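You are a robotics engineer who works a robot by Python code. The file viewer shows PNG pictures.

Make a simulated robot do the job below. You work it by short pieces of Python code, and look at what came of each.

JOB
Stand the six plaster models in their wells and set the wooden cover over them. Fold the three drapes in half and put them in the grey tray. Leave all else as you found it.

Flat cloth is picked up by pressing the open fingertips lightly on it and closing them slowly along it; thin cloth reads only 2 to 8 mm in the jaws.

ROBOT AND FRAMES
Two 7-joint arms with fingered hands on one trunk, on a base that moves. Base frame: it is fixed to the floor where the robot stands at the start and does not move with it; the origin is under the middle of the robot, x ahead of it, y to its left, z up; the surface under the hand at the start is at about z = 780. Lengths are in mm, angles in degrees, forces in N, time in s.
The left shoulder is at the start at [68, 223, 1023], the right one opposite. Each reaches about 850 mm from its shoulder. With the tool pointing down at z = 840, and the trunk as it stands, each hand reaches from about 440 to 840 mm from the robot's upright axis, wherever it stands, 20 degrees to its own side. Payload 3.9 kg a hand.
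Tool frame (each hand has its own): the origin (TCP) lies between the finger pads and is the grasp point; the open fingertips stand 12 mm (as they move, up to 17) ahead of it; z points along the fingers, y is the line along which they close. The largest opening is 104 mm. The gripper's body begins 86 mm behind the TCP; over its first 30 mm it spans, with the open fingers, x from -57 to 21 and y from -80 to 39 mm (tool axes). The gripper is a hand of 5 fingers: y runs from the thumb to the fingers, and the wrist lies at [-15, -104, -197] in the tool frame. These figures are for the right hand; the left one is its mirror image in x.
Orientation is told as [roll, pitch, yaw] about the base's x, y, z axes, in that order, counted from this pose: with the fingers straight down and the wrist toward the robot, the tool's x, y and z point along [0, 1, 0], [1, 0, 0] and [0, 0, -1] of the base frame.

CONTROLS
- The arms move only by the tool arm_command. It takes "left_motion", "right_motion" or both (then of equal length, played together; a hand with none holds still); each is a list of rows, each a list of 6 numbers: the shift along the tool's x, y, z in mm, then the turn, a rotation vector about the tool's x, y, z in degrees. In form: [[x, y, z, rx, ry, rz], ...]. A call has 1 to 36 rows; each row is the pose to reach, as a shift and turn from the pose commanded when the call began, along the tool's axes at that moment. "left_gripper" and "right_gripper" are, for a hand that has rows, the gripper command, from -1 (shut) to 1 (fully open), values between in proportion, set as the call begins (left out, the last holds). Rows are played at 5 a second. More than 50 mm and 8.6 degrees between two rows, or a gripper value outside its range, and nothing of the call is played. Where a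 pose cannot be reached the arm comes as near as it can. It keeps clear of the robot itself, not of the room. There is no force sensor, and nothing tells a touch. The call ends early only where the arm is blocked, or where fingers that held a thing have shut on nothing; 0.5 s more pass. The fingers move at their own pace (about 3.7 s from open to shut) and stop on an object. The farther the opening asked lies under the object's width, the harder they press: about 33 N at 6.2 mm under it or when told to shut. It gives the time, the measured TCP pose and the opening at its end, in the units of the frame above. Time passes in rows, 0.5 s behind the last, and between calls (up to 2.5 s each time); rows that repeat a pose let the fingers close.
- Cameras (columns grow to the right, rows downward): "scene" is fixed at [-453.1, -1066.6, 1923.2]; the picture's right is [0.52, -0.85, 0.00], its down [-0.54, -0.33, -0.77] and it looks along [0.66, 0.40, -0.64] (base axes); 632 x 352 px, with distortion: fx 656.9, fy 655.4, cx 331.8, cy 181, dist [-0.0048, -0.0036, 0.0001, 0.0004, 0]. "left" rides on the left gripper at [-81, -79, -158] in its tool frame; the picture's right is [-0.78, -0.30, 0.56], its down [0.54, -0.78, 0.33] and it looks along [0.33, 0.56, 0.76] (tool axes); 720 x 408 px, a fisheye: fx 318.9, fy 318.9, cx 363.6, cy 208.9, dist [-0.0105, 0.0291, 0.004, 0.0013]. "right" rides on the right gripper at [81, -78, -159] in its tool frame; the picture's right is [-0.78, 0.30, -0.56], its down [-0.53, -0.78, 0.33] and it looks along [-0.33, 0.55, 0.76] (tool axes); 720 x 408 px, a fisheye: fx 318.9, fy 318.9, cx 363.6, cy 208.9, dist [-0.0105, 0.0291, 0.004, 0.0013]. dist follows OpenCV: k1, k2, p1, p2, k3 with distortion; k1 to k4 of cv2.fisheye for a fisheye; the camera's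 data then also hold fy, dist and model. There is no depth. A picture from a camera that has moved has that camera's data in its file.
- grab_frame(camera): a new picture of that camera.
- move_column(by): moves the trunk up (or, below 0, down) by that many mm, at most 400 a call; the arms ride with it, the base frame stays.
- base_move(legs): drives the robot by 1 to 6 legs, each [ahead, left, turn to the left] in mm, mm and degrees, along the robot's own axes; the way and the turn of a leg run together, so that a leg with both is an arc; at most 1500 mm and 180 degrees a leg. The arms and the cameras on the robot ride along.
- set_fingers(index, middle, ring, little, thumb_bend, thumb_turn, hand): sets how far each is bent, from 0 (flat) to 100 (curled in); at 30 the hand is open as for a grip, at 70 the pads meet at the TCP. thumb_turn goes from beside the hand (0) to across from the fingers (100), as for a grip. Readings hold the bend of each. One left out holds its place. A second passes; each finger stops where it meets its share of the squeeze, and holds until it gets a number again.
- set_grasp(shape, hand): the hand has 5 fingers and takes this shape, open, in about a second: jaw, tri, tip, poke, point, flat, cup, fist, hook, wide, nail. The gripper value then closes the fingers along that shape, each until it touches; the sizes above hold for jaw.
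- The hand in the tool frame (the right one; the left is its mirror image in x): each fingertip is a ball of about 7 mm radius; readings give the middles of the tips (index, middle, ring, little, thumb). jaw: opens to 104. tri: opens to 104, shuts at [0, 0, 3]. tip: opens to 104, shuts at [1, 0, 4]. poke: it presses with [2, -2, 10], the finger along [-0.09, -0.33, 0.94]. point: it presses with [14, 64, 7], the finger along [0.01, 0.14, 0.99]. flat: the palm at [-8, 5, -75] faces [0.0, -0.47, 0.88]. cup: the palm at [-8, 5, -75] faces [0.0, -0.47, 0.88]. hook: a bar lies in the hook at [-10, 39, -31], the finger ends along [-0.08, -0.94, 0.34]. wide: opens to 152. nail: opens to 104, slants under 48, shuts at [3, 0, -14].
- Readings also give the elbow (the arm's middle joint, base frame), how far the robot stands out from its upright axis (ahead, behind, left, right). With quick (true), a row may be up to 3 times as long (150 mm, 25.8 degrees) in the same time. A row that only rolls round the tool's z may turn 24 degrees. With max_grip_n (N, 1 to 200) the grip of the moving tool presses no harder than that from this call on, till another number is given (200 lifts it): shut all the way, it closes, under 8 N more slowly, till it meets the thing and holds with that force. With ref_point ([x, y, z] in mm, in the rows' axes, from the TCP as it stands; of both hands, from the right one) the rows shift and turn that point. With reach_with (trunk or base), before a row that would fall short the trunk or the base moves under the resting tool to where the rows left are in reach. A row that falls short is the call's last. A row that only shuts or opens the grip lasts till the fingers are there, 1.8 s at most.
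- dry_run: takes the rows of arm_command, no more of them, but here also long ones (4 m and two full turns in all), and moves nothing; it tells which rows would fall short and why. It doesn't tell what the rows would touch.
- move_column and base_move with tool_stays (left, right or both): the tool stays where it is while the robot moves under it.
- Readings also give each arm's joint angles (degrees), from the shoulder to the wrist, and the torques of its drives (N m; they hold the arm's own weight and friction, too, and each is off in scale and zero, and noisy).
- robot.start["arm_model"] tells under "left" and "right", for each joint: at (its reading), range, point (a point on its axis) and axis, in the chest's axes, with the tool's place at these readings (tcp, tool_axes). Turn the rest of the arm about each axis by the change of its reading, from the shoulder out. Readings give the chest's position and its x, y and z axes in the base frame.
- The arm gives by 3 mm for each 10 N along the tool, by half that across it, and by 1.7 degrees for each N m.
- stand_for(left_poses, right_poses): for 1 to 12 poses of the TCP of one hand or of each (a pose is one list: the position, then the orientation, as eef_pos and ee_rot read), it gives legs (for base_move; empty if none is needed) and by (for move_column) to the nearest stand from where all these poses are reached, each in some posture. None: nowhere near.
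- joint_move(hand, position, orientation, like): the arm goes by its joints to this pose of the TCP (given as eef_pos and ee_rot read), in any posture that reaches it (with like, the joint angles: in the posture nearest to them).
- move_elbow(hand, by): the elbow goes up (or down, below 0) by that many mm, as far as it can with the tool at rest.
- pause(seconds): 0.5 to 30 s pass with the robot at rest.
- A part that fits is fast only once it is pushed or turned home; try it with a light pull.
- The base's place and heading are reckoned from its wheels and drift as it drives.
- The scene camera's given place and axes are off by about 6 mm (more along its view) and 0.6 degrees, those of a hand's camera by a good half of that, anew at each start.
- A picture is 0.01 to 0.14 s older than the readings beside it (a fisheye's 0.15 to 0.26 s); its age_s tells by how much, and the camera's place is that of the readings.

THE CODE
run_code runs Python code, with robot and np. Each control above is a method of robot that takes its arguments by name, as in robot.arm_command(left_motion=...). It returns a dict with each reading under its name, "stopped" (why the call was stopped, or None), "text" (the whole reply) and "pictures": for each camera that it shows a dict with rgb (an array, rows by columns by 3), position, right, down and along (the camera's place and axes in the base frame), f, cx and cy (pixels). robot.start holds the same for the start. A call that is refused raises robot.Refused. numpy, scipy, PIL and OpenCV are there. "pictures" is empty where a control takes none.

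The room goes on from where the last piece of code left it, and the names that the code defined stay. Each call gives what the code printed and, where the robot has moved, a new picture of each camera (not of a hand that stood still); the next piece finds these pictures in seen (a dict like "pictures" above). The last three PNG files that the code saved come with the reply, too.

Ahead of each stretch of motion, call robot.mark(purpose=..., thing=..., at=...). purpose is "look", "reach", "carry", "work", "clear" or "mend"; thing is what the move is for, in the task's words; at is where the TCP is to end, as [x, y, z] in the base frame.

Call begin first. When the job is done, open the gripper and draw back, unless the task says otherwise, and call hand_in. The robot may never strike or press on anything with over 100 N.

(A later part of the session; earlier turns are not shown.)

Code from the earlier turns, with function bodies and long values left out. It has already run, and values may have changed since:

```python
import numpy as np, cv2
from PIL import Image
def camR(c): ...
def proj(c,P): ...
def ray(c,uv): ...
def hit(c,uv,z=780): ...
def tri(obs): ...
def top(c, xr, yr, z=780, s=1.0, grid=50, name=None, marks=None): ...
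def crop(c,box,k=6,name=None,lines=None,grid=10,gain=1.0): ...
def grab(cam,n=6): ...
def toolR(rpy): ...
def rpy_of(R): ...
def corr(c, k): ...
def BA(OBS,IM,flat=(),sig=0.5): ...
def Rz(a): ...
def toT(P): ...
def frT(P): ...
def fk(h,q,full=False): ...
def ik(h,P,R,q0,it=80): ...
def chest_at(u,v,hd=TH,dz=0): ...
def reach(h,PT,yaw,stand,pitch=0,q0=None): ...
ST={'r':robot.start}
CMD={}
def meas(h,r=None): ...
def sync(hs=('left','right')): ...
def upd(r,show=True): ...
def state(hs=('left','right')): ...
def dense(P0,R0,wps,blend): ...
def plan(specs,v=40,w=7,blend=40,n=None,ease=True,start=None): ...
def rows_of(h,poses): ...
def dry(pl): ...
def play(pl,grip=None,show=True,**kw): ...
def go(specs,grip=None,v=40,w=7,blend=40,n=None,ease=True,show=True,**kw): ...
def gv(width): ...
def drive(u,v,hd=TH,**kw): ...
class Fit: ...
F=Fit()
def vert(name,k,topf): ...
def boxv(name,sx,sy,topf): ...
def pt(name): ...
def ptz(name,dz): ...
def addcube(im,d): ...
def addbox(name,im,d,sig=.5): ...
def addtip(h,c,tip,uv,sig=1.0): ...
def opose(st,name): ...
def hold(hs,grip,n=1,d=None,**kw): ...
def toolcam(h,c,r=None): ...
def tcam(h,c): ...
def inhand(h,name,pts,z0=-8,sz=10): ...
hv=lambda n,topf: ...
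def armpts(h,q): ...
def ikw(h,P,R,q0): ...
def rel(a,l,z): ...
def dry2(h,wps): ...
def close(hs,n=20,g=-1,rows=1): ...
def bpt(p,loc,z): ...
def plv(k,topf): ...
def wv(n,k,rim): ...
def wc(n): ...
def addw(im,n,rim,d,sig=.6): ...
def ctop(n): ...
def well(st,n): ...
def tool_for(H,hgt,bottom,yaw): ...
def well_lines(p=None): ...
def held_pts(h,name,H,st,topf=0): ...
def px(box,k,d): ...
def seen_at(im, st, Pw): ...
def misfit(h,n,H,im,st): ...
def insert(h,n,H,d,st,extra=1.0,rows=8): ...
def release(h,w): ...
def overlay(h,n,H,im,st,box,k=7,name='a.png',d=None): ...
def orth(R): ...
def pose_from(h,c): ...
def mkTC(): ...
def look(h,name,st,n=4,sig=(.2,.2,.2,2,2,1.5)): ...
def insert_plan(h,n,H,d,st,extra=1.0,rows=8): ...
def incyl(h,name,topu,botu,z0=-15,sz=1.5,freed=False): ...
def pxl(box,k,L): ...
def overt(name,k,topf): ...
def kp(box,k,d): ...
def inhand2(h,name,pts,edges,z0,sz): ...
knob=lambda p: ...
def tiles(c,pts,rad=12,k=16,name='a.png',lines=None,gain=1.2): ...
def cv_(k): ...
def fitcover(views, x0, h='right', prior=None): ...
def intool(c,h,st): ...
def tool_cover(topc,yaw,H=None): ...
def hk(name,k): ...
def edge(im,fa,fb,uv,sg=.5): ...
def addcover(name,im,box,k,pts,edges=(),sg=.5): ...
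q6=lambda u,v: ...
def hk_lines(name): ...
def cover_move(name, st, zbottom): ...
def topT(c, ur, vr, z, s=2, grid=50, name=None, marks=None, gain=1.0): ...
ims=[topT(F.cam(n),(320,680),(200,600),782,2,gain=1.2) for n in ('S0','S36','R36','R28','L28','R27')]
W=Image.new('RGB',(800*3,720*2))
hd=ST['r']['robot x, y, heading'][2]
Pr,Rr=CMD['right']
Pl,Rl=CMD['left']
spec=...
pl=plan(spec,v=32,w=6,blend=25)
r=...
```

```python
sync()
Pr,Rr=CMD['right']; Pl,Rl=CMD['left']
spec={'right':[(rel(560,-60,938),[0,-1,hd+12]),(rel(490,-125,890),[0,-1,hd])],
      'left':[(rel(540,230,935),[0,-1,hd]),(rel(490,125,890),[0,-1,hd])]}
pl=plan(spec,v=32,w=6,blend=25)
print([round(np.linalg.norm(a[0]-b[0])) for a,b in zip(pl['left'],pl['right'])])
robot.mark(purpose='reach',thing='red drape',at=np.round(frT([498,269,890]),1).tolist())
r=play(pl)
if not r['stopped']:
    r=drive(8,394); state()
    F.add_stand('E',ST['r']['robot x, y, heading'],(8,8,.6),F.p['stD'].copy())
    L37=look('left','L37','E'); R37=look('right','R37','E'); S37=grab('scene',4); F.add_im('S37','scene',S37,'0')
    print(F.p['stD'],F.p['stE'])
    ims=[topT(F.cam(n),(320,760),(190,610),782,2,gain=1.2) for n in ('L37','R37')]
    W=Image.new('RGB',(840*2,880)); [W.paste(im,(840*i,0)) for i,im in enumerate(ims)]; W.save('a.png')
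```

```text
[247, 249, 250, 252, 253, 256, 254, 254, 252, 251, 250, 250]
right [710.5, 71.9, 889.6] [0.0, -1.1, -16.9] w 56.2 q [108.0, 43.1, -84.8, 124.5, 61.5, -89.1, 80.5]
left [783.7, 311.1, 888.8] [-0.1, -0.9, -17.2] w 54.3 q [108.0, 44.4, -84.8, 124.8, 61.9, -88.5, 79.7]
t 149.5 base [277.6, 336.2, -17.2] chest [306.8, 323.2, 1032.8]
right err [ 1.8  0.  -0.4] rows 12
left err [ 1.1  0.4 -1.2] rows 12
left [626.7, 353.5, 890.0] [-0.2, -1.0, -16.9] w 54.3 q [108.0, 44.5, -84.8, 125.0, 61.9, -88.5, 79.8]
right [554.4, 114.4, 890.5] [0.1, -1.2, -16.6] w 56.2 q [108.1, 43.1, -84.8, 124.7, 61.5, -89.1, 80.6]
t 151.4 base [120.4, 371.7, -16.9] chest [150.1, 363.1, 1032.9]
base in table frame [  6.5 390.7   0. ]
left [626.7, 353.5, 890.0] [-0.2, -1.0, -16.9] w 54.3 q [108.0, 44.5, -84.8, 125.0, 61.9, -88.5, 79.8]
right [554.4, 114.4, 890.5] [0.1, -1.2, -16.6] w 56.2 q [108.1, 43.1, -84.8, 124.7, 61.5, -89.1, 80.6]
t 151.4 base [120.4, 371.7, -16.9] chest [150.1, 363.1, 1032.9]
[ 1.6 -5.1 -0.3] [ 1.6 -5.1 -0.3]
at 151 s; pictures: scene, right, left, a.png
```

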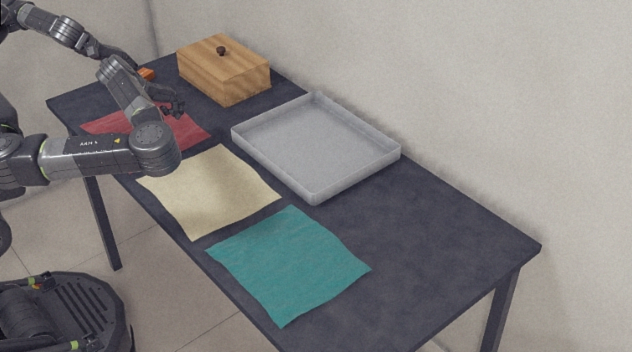

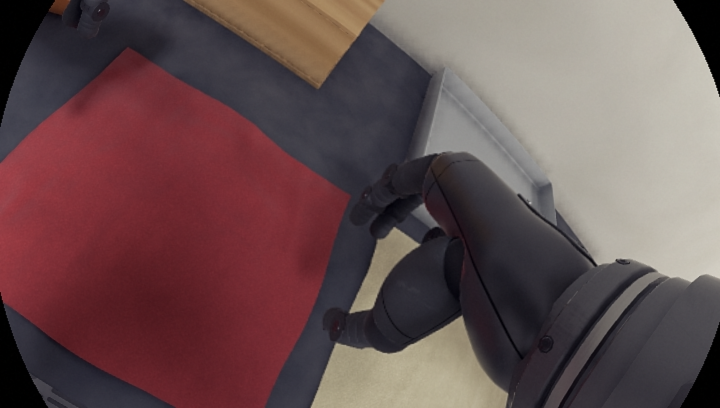

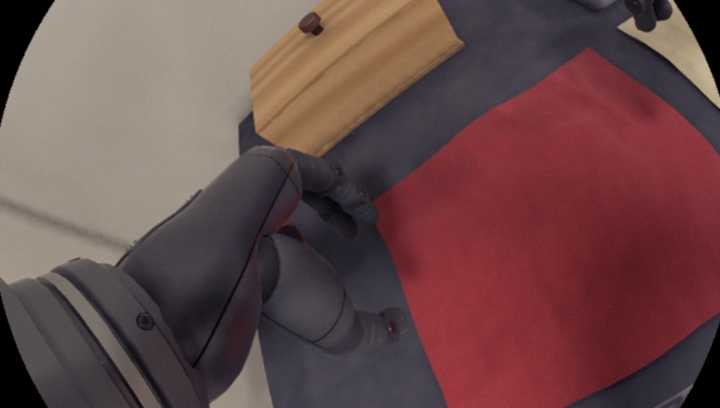

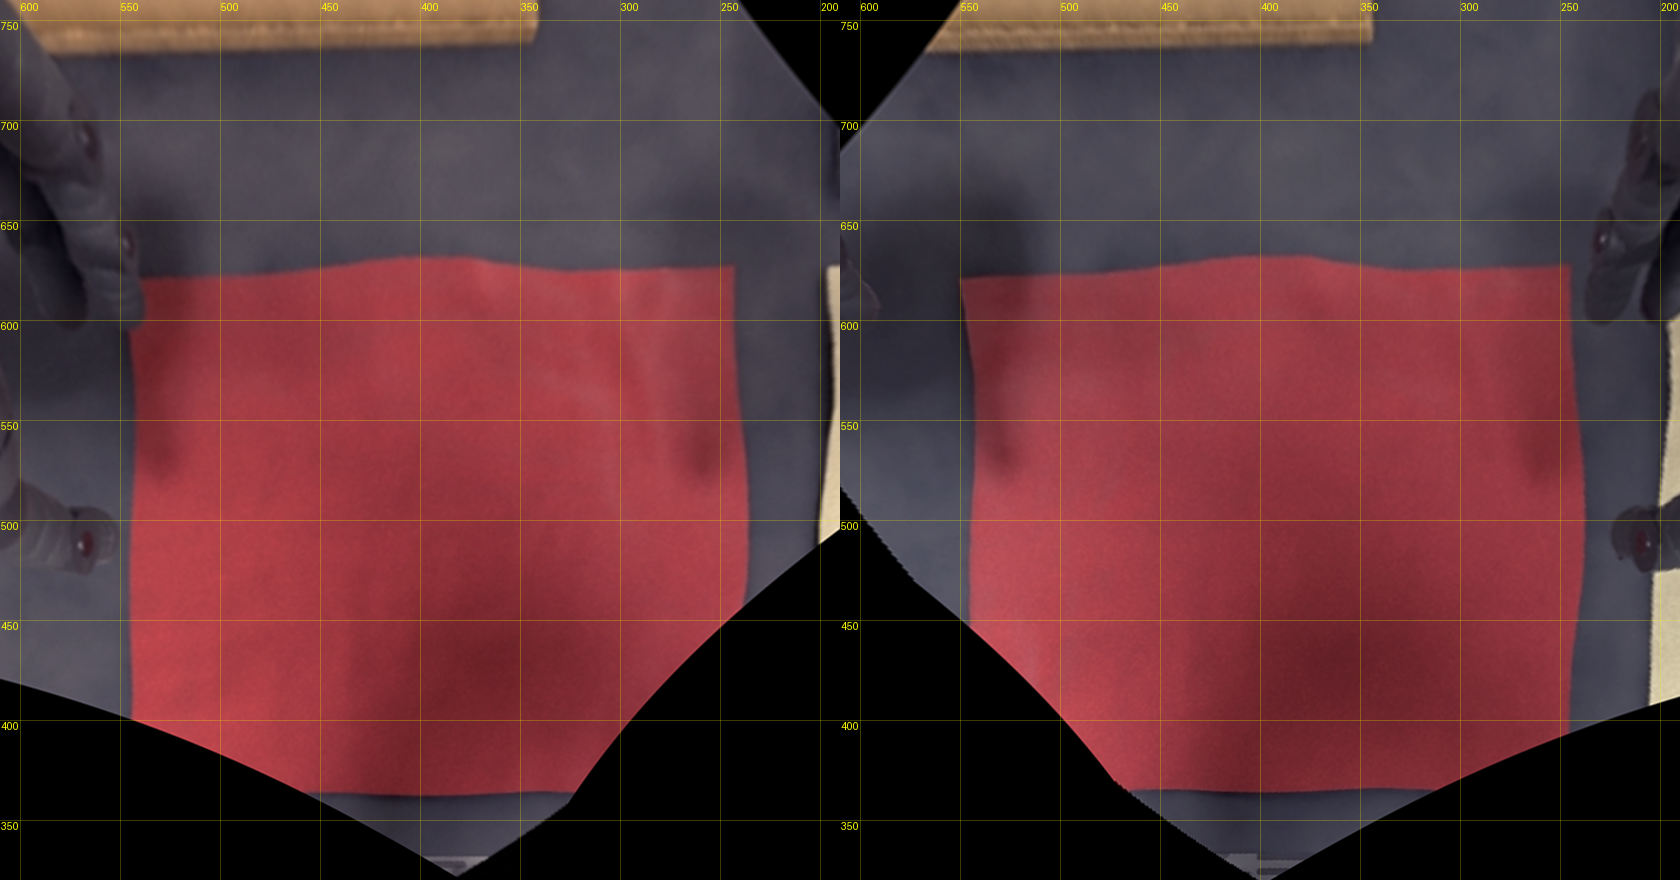

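```python
sync()
def pinch_poses(st,PL,PR,z,pitch=-1):
    a=F.o_of(st,frT([*PL,z])); b=F.o_of(st,frT([*PR,z])); d=a-b; yaw=np.degrees(np.arctan2(d[1],d[0]))-90
    return {'left':(a,[0,pitch,yaw]),'right':(b,[0,pitch,yaw])}
def cat(*pls): return {h:sum([p[h] for p in pls],[]) for h in pls[0]}
def touch_plan(G,v=28,slow=12):
    p1=plan({h:[(G[h][0]+[0,0,slow],G[h][1])] for h in G},v=v,ease=False)
    p2={h:[(G[h][0]+[0,0,dz],toolR(G[h][1])) for dz in (slow*.45,slow*.15,0)] for h in G}
    return cat(p1,p2)
G=pinch_poses('E',(491.5,518),(494.5,264),791.3); print(G)
pl=touch_plan(G); print(len(pl['left']),dry(pl))
robot.mark(purpose='reach',thing='red drape',at=np.round(G['right'][0],1).tolist())
r=play(pl)
for h in ('left','right'): print(r[h+'_fingertips'],r[h+'_joint torques'])
```

```text
{'left': (array([620. , 359.6, 791.3]), [0, -1, np.float64(-16.004158003876768)]), 'right': (array([550. , 115.4, 791.3]), [0, -1, np.float64(-16.004158003876768)])}
7 every row is in reach
left fingertips at the last pose, as now bent (base frame): [[651.0, 342.0, 787.0], [656.0, 358.0, 787.0], [620.0, 386.0, 846.0], [622.0, 397.0, 853.0], [587.0, 369.0, 787.0]]
right fingertips at the last pose, as now bent (base frame): [[587.0, 114.0, 787.0], [582.0, 97.0, 787.0], [536.0, 93.0, 847.0], [532.0, 83.0, 853.0], [516.0, 125.0, 787.0]]
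left [620.4, 359.4, 792.4] [0.2, -1.0, -16.0] w 54.0 q [96.9, 45.3, -92.7, 127.2, 45.7, -83.7, 86.1]
right [550.6, 115.6, 792.9] [0.0, -1.0, -16.1] w 56.6 q [97.3, 43.6, -93.0, 126.0, 46.1, -82.7, 85.5]
t 153.3 base [120.3, 371.8, -16.9] chest [149.7, 363.1, 1033.9]
left err [ 0.4 -0.2  1.1] rows 7
right err [0.6 0.2 1.6] rows 7
[[-9.0, 34.3, 3.6], [8.3, 34.4, 4.2], [25.5, -7.3, -56.1], [35.9, -7.3, -61.4], [0.0, -35.2, 3.0]] [9.89, 0.23, 4.5, 0.67, -0.17, 0.0, 0.01]
[[8.6, 35.1, 4.5], [-8.6, 34.2, 4.0], [-24.2, -7.2, -56.2], [-35.8, -8.1, -61.9], [-0.8, -36.2, 3.1]] [12.17, 1.07, 5.06, 0.28, -0.37, 0.11, -0.03]
at 153 s; pictures: scene, right, left
```

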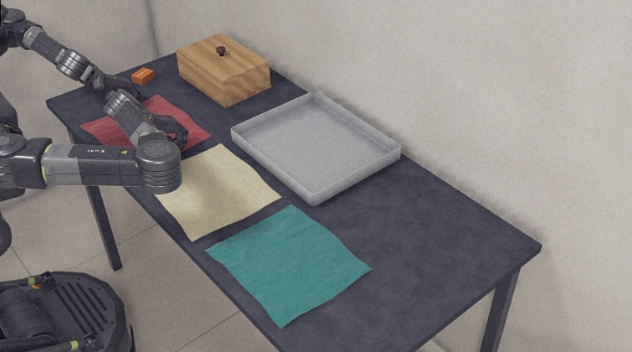

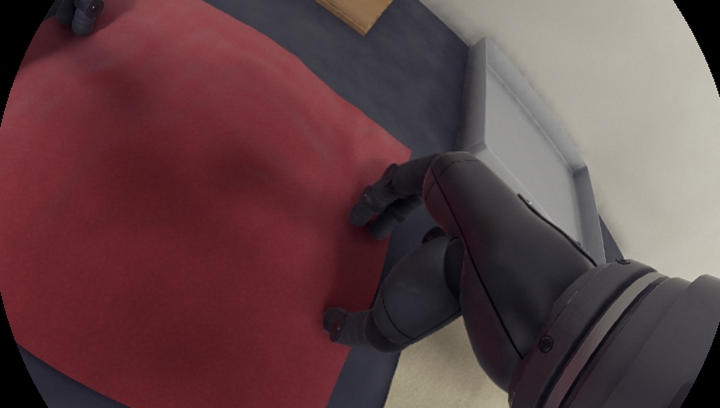

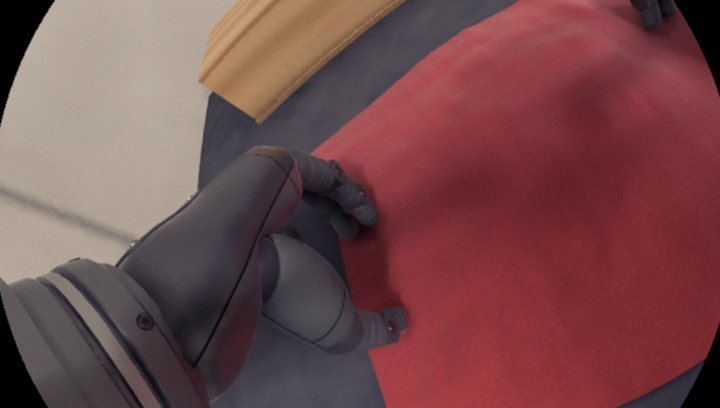

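```python
robot.mark(purpose='work',thing='red drape',at=np.round(G['right'][0],1).tolist())
r=close(['left','right'],20,rows=2)
print(meas('left')[0]-CMD['left'][0],meas('right')[0]-CMD['right'][0])
L38=grab('left',3); R38=grab('right',3); S38=grab('scene',4)
crop(L38,(280,0,720,408),3,'a.png',grid=0,gain=1.4); crop(R38,(0,0,440,408),3,'b.png',grid=0,gain=1.6)
```

```text
STOPPED: stopped in row 1 (right hand): the held thing left the tool; the commanded pose is now the measured one
left [622.4, 360.1, 793.2] [0.1, -1.1, -15.9] w 0.0 q [97.0, 45.5, -92.6, 127.2, 45.8, -83.5, 85.9]
right [551.2, 115.5, 793.9] [0.0, -1.0, -16.1] w 0.0 q [97.4, 43.6, -92.8, 126.0, 46.3, -82.9, 85.4]
t 157.1 base [120.2, 371.8, -16.9] chest [150.3, 363.2, 1033.6]
left tips [[-11.4, -0.7, 2.8], [9.7, -0.7, 4.3], [0.8, -3.2, 3.0]]
right tips [[9.0, 0.6, 3.3], [-9.3, 0.3, 5.7], [0.1, -9.5, 5.2]]
[2.4 0.5 1.9] [1.2 0.1 2.6]
at 158 s; pictures: scene, right, left, a.png, b.png
```

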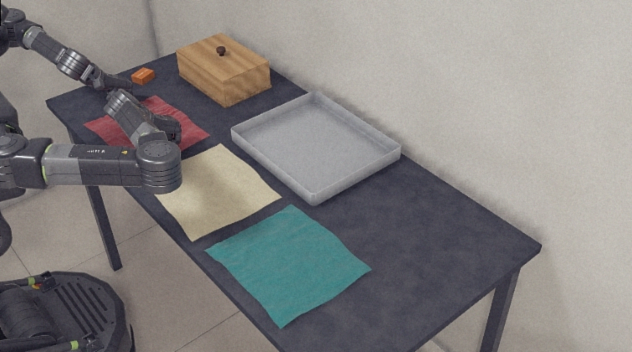

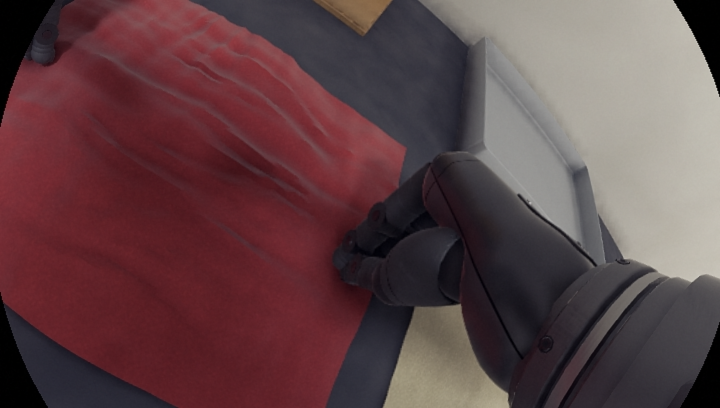

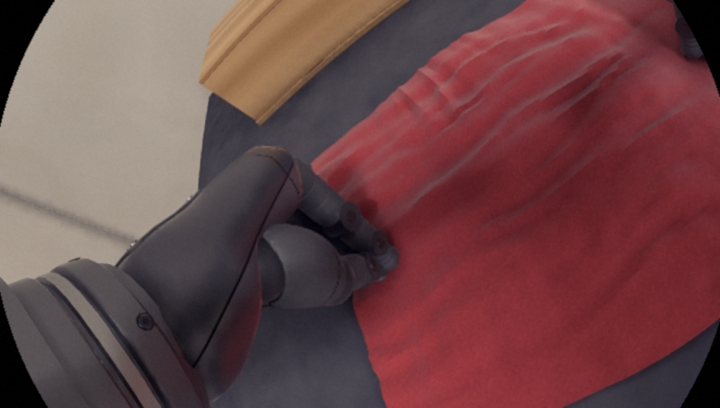

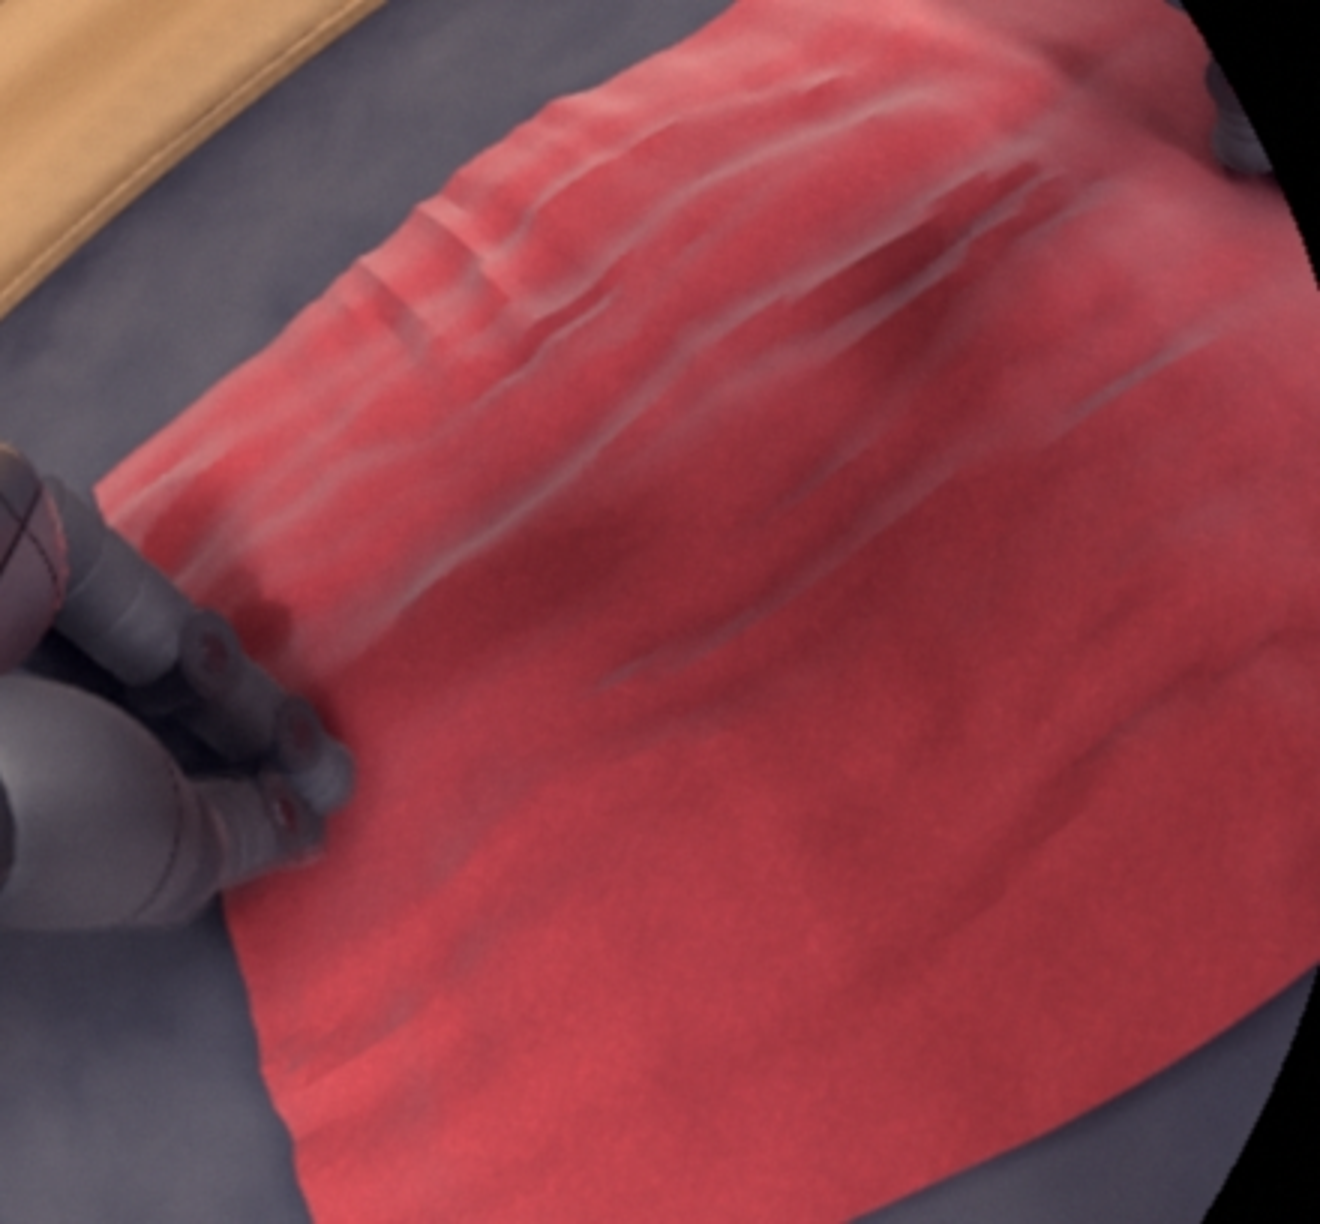

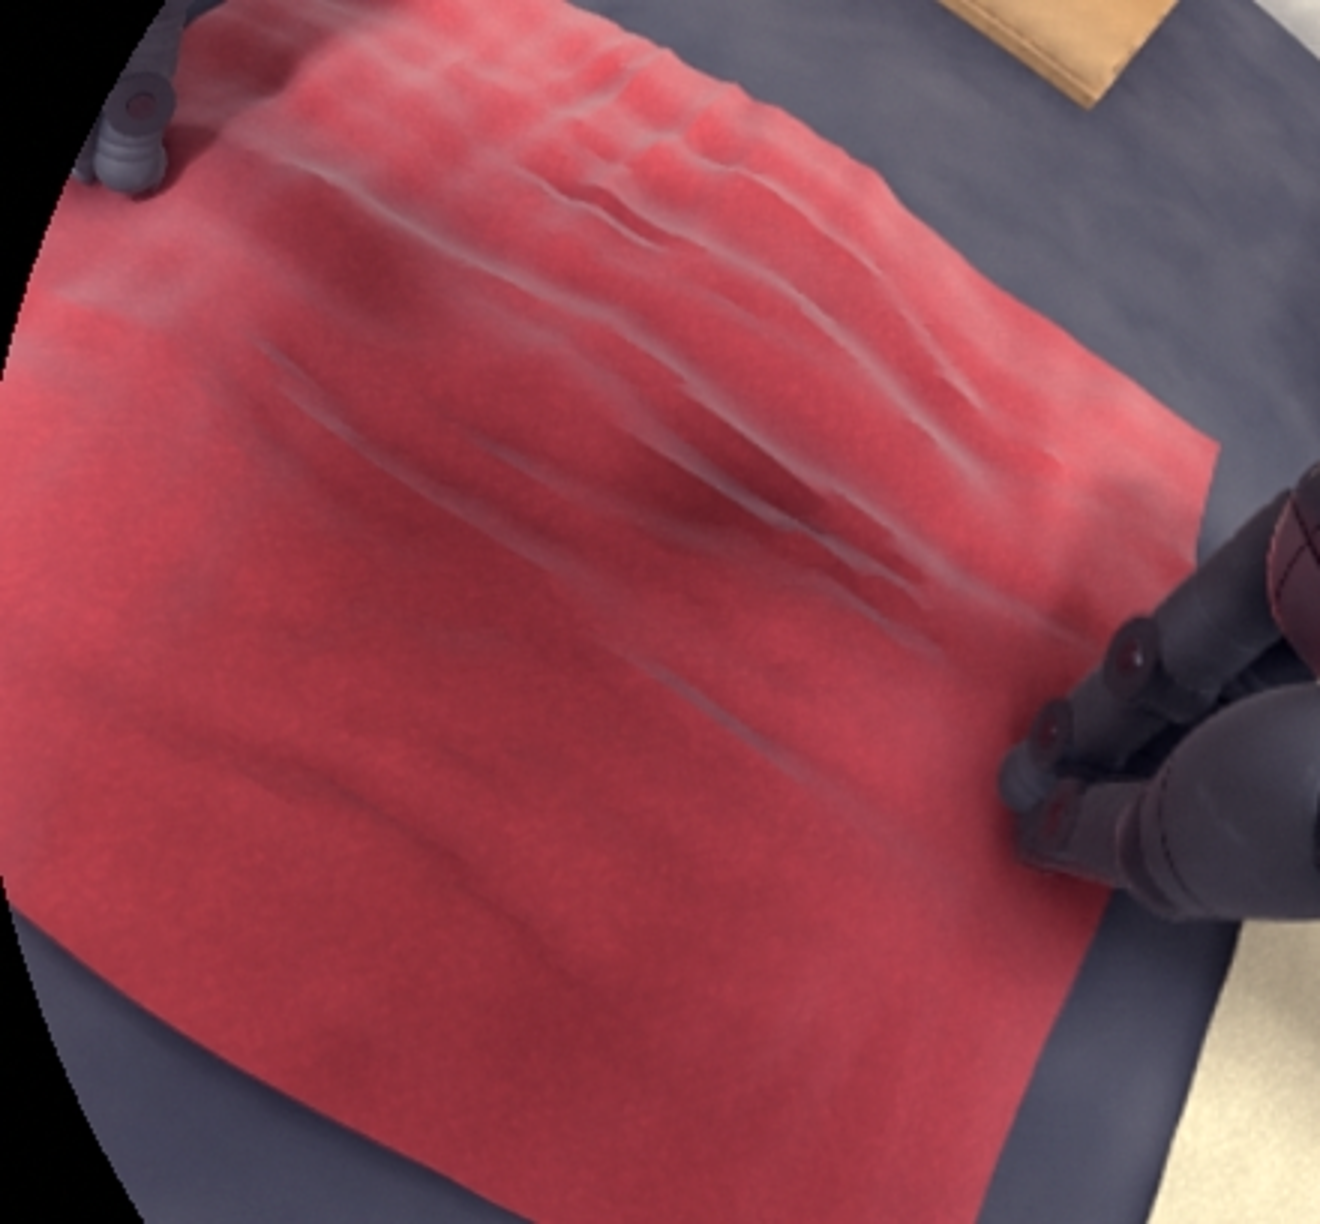

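```python
L38=look('left','L38','E'); R38=look('right','R38','E'); F.add_im('S38','scene',S38,'0')
ims=[topT(F.cam(n),(320,680),(190,610),782,2,gain=1.4) for n in ('L38','R38','S38','S37')]
W=Image.new('RGB',(840*2,720*2)); [W.paste(im,(840*(i%2),720*(i//2))) for i,im in enumerate(ims)]; W.save('a.png')
crop(L38,(330,200,450,320),10,'b.png',grid=0,gain=1.8); crop(R38,(290,200,410,320),10,'c.png',grid=0,gain=2.2)
print(r['text'])
```

```text
time_s: 157.1
left_eef_pos: [622.4, 360.1, 793.2]
left_ee_rot: [0.1, -1.1, -15.9]
left_width: 0.0
left_shape: tri
left_bend: [71.0, 72.0, 97.0, 98.0, 70.0, 100.0]
left_fingertips: [[-11.4, -0.7, 2.8], [9.7, -0.7, 4.3], [25.1, -7.5, -58.0], [36.7, -8.4, -64.4], [0.8, -3.2, 3.0]]
left_joint angles: [97.0, 45.5, -92.6, 127.2, 45.8, -83.5, 85.9]
left_joint torques: [10.67, -0.4, 6.42, 0.94, -0.66, -0.03, 0.13]
left_elbow: [547.0, 706.0, 1006.0]
right_eef_pos: [551.2, 115.5, 793.9]
right_ee_rot: [0.0, -1.0, -16.1]
right_width: 0.0
right_shape: tri
right_bend: [71.0, 71.0, 95.0, 96.0, 70.0, 100.0]
right_fingertips: [[9.0, 0.6, 3.3], [-9.3, 0.3, 5.7], [-24.7, -6.8, -56.1], [-36.5, -8.6, -61.7], [0.1, -9.5, 5.2]]
right_joint angles: [97.4, 43.6, -92.8, 126.0, 46.3, -82.9, 85.4]
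right_joint torques: [13.14, 1.66, 5.71, -0.39, -0.89, -0.08, 0.07]
right_elbow: [300.0, -136.0, 1007.0]
left joints allow a turn about the tool's z of: [240.0, -90.0]
right joints allow a turn about the tool's z of: [90.0, -240.0]
trunk travel left (down, up): [-154.0, 238.0]
robot x, y, heading: [120.2, 371.8, -16.9]
stands out: [530.0, 430.0, 510.0, 500.0]
chest position: [150.3, 363.2, 1033.6]
chest axes: [[0.9376, -0.2832, -0.2016], [0.2891, 0.9573, -0.0001], [0.1931, -0.0582, 0.9795]]
stopped in row 1 (right hand): the held thing left the tool; the commanded pose is now the measured one
at 161 s; pictures: a.png, b.png, c.png
```

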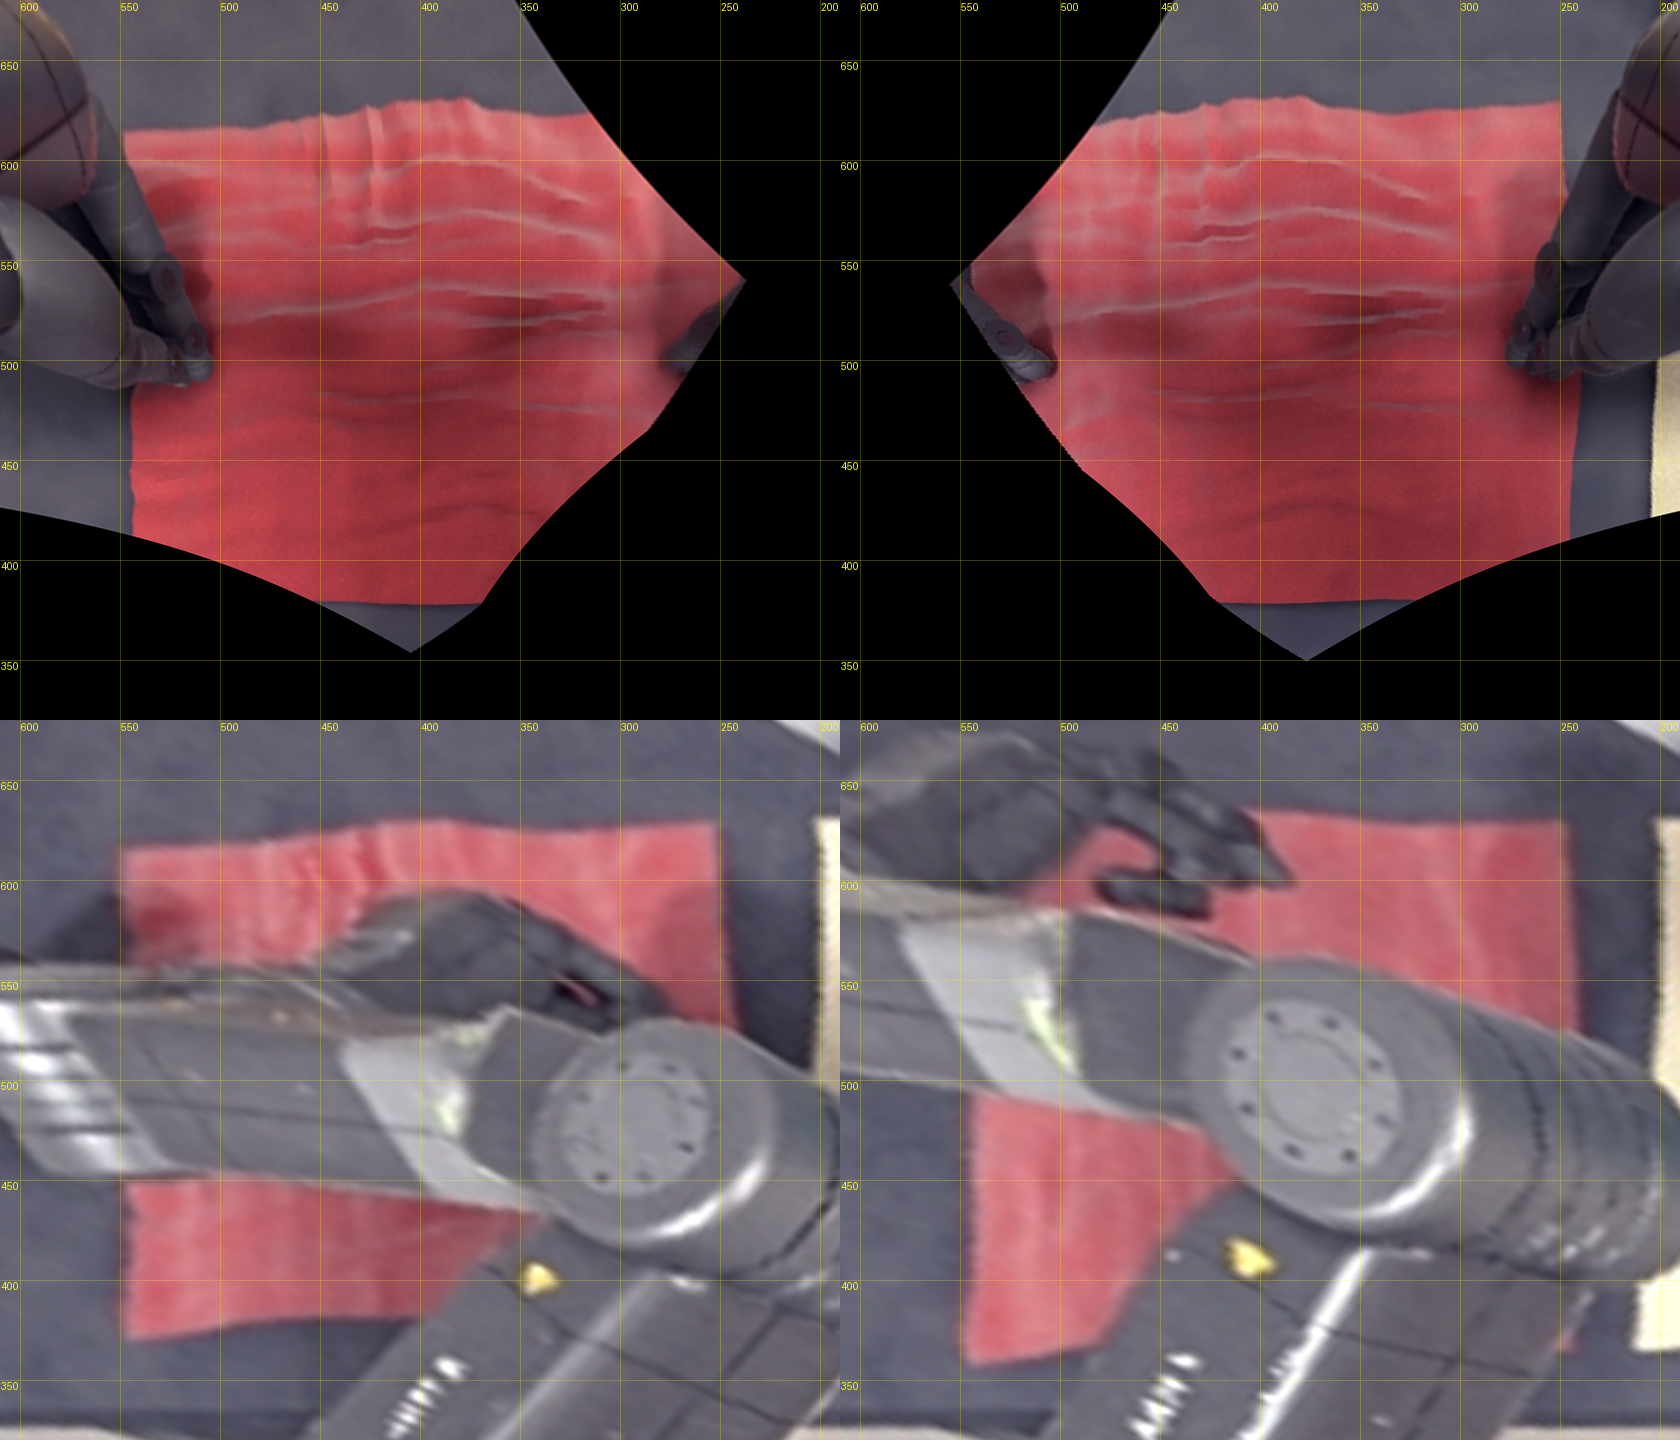

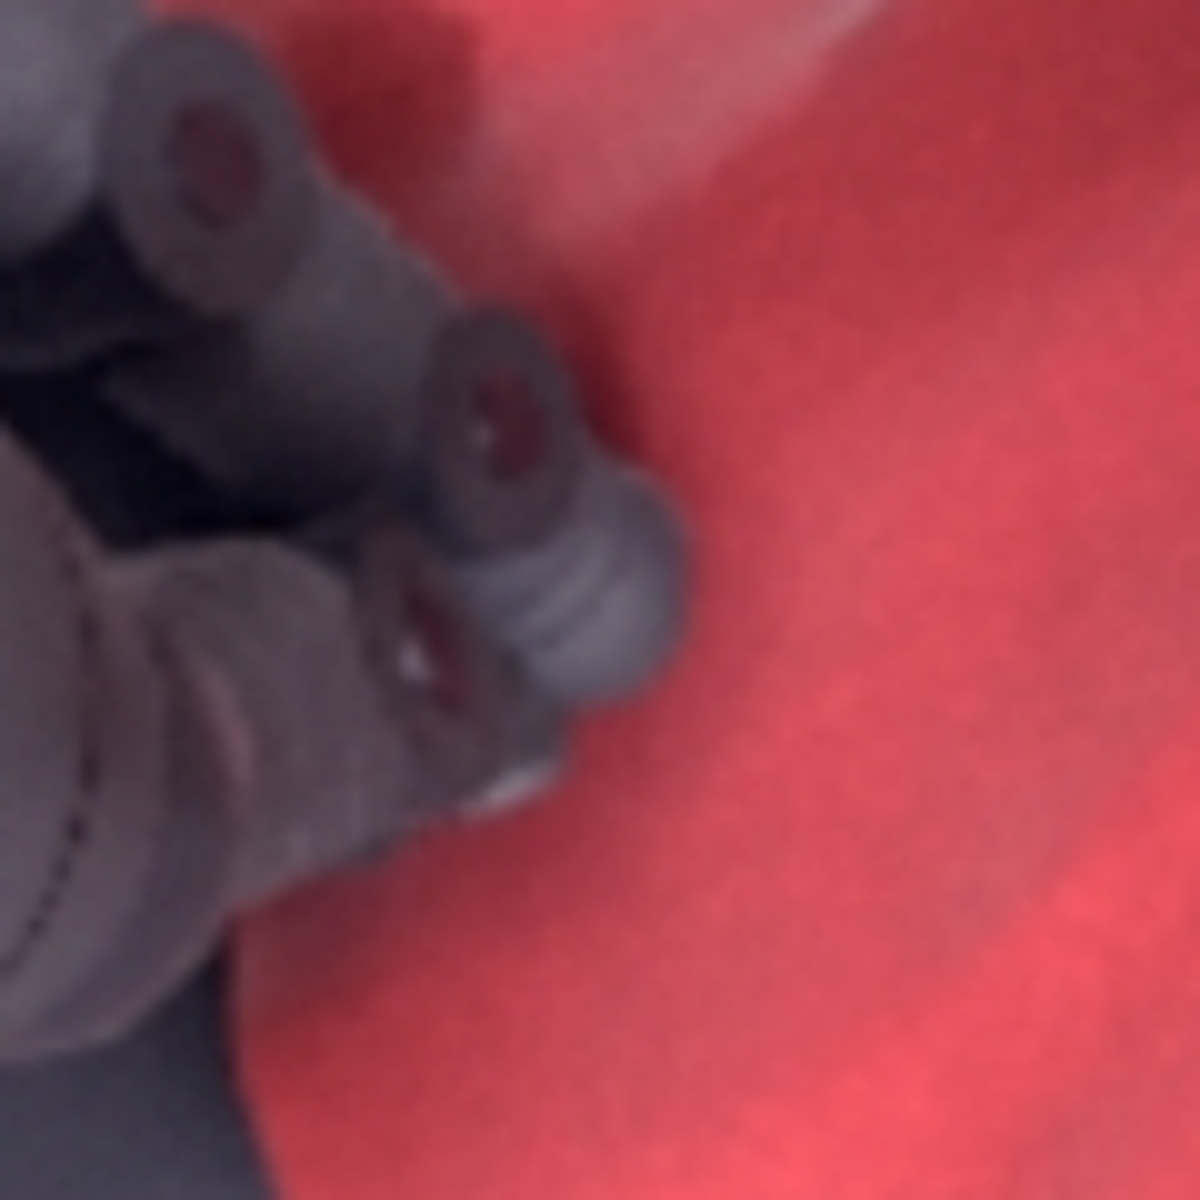

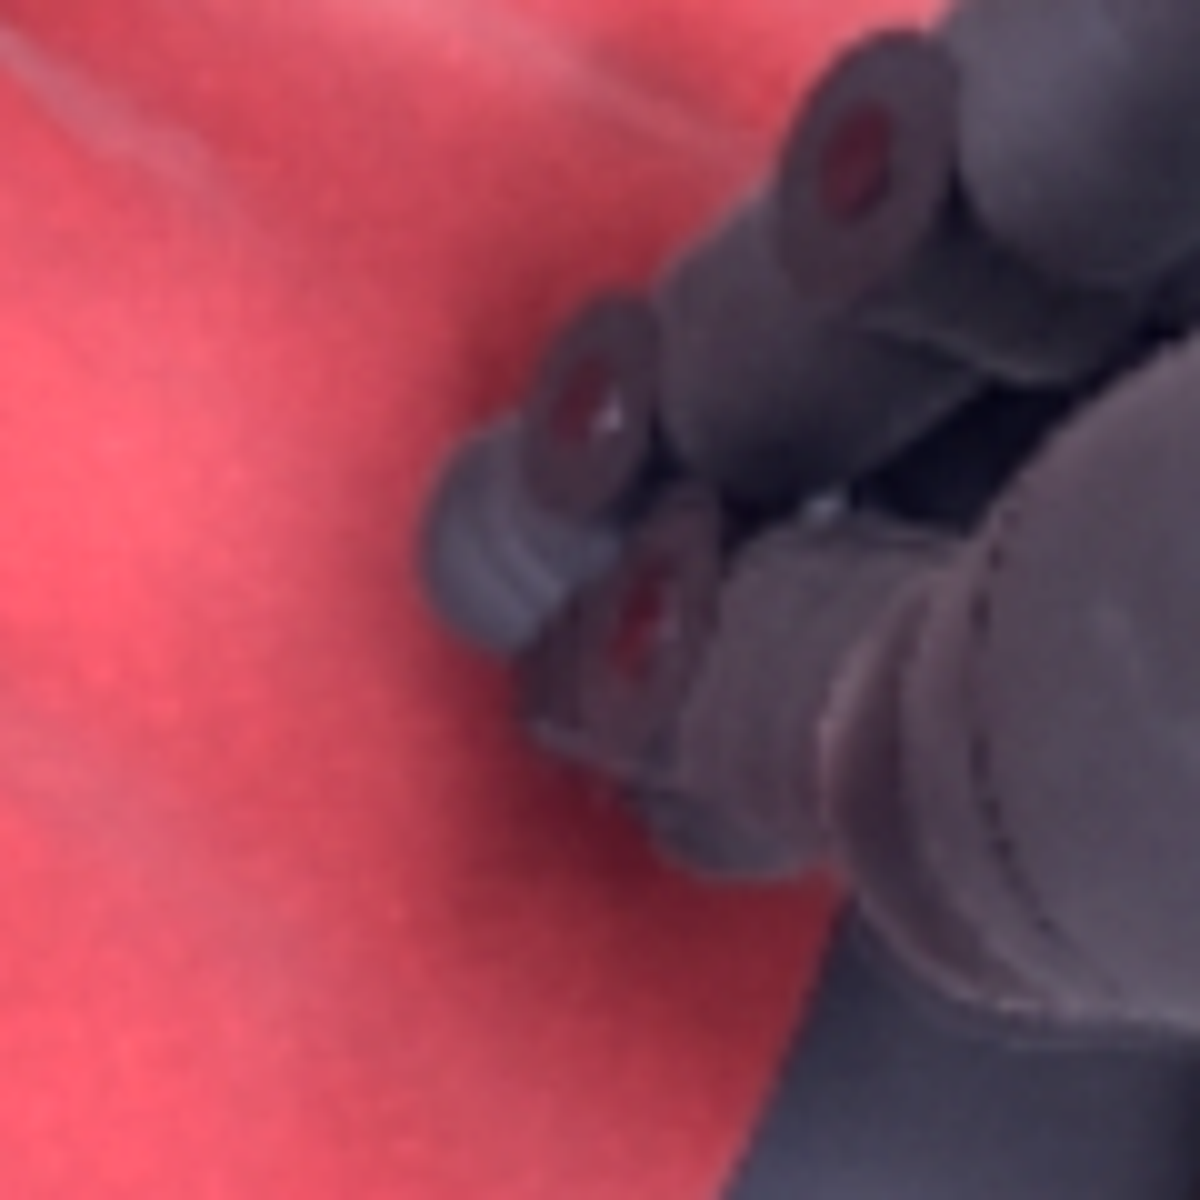

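```python
sync()
robot.mark(purpose='work',thing='red drape',at=np.round(CMD['right'][0]+[0,0,22],1).tolist())
r=go({h:[(CMD[h][0]+[0,0,22],CMD[h][1])] for h in ('left','right')},v=8)
L39=look('left','L39','E',2); R39=look('right','R39','E',2)
crop(L39,(280,0,720,408),3,'a.png',grid=0,gain=1.4); crop(R39,(0,0,440,408),3,'b.png',grid=0,gain=1.6)
for h in ('left','right'): print(r[h+'_fingertips'])
```

```text
left [622.1, 359.5, 815.1] [0.1, -1.1, -16.0] w 0.0 q [99.1, 45.5, -90.4, 127.6, 49.3, -85.3, 84.8]
right [551.2, 115.6, 815.1] [0.0, -1.0, -16.2] w 0.0 q [99.4, 43.6, -90.7, 126.5, 49.6, -84.6, 84.4]
t 162.9 base [120.3, 371.8, -16.9] chest [150.5, 363.0, 1033.7]
left err [ 0.4  0.1 -0.3] rows 5
right err [0.1 0.5 0.1] rows 5
[[-10.4, 4.3, 3.4], [9.1, 1.9, 3.3], [25.1, -5.6, -59.4], [36.6, -6.2, -64.5], [-1.3, -2.5, 1.9]]
[[9.7, 2.8, 4.2], [-9.5, -0.9, 1.4], [-24.5, -7.0, -60.2], [-36.3, -6.8, -65.6], [-0.5, -0.8, 1.6]]
at 163 s; pictures: scene, right, left, a.png, b.png
```

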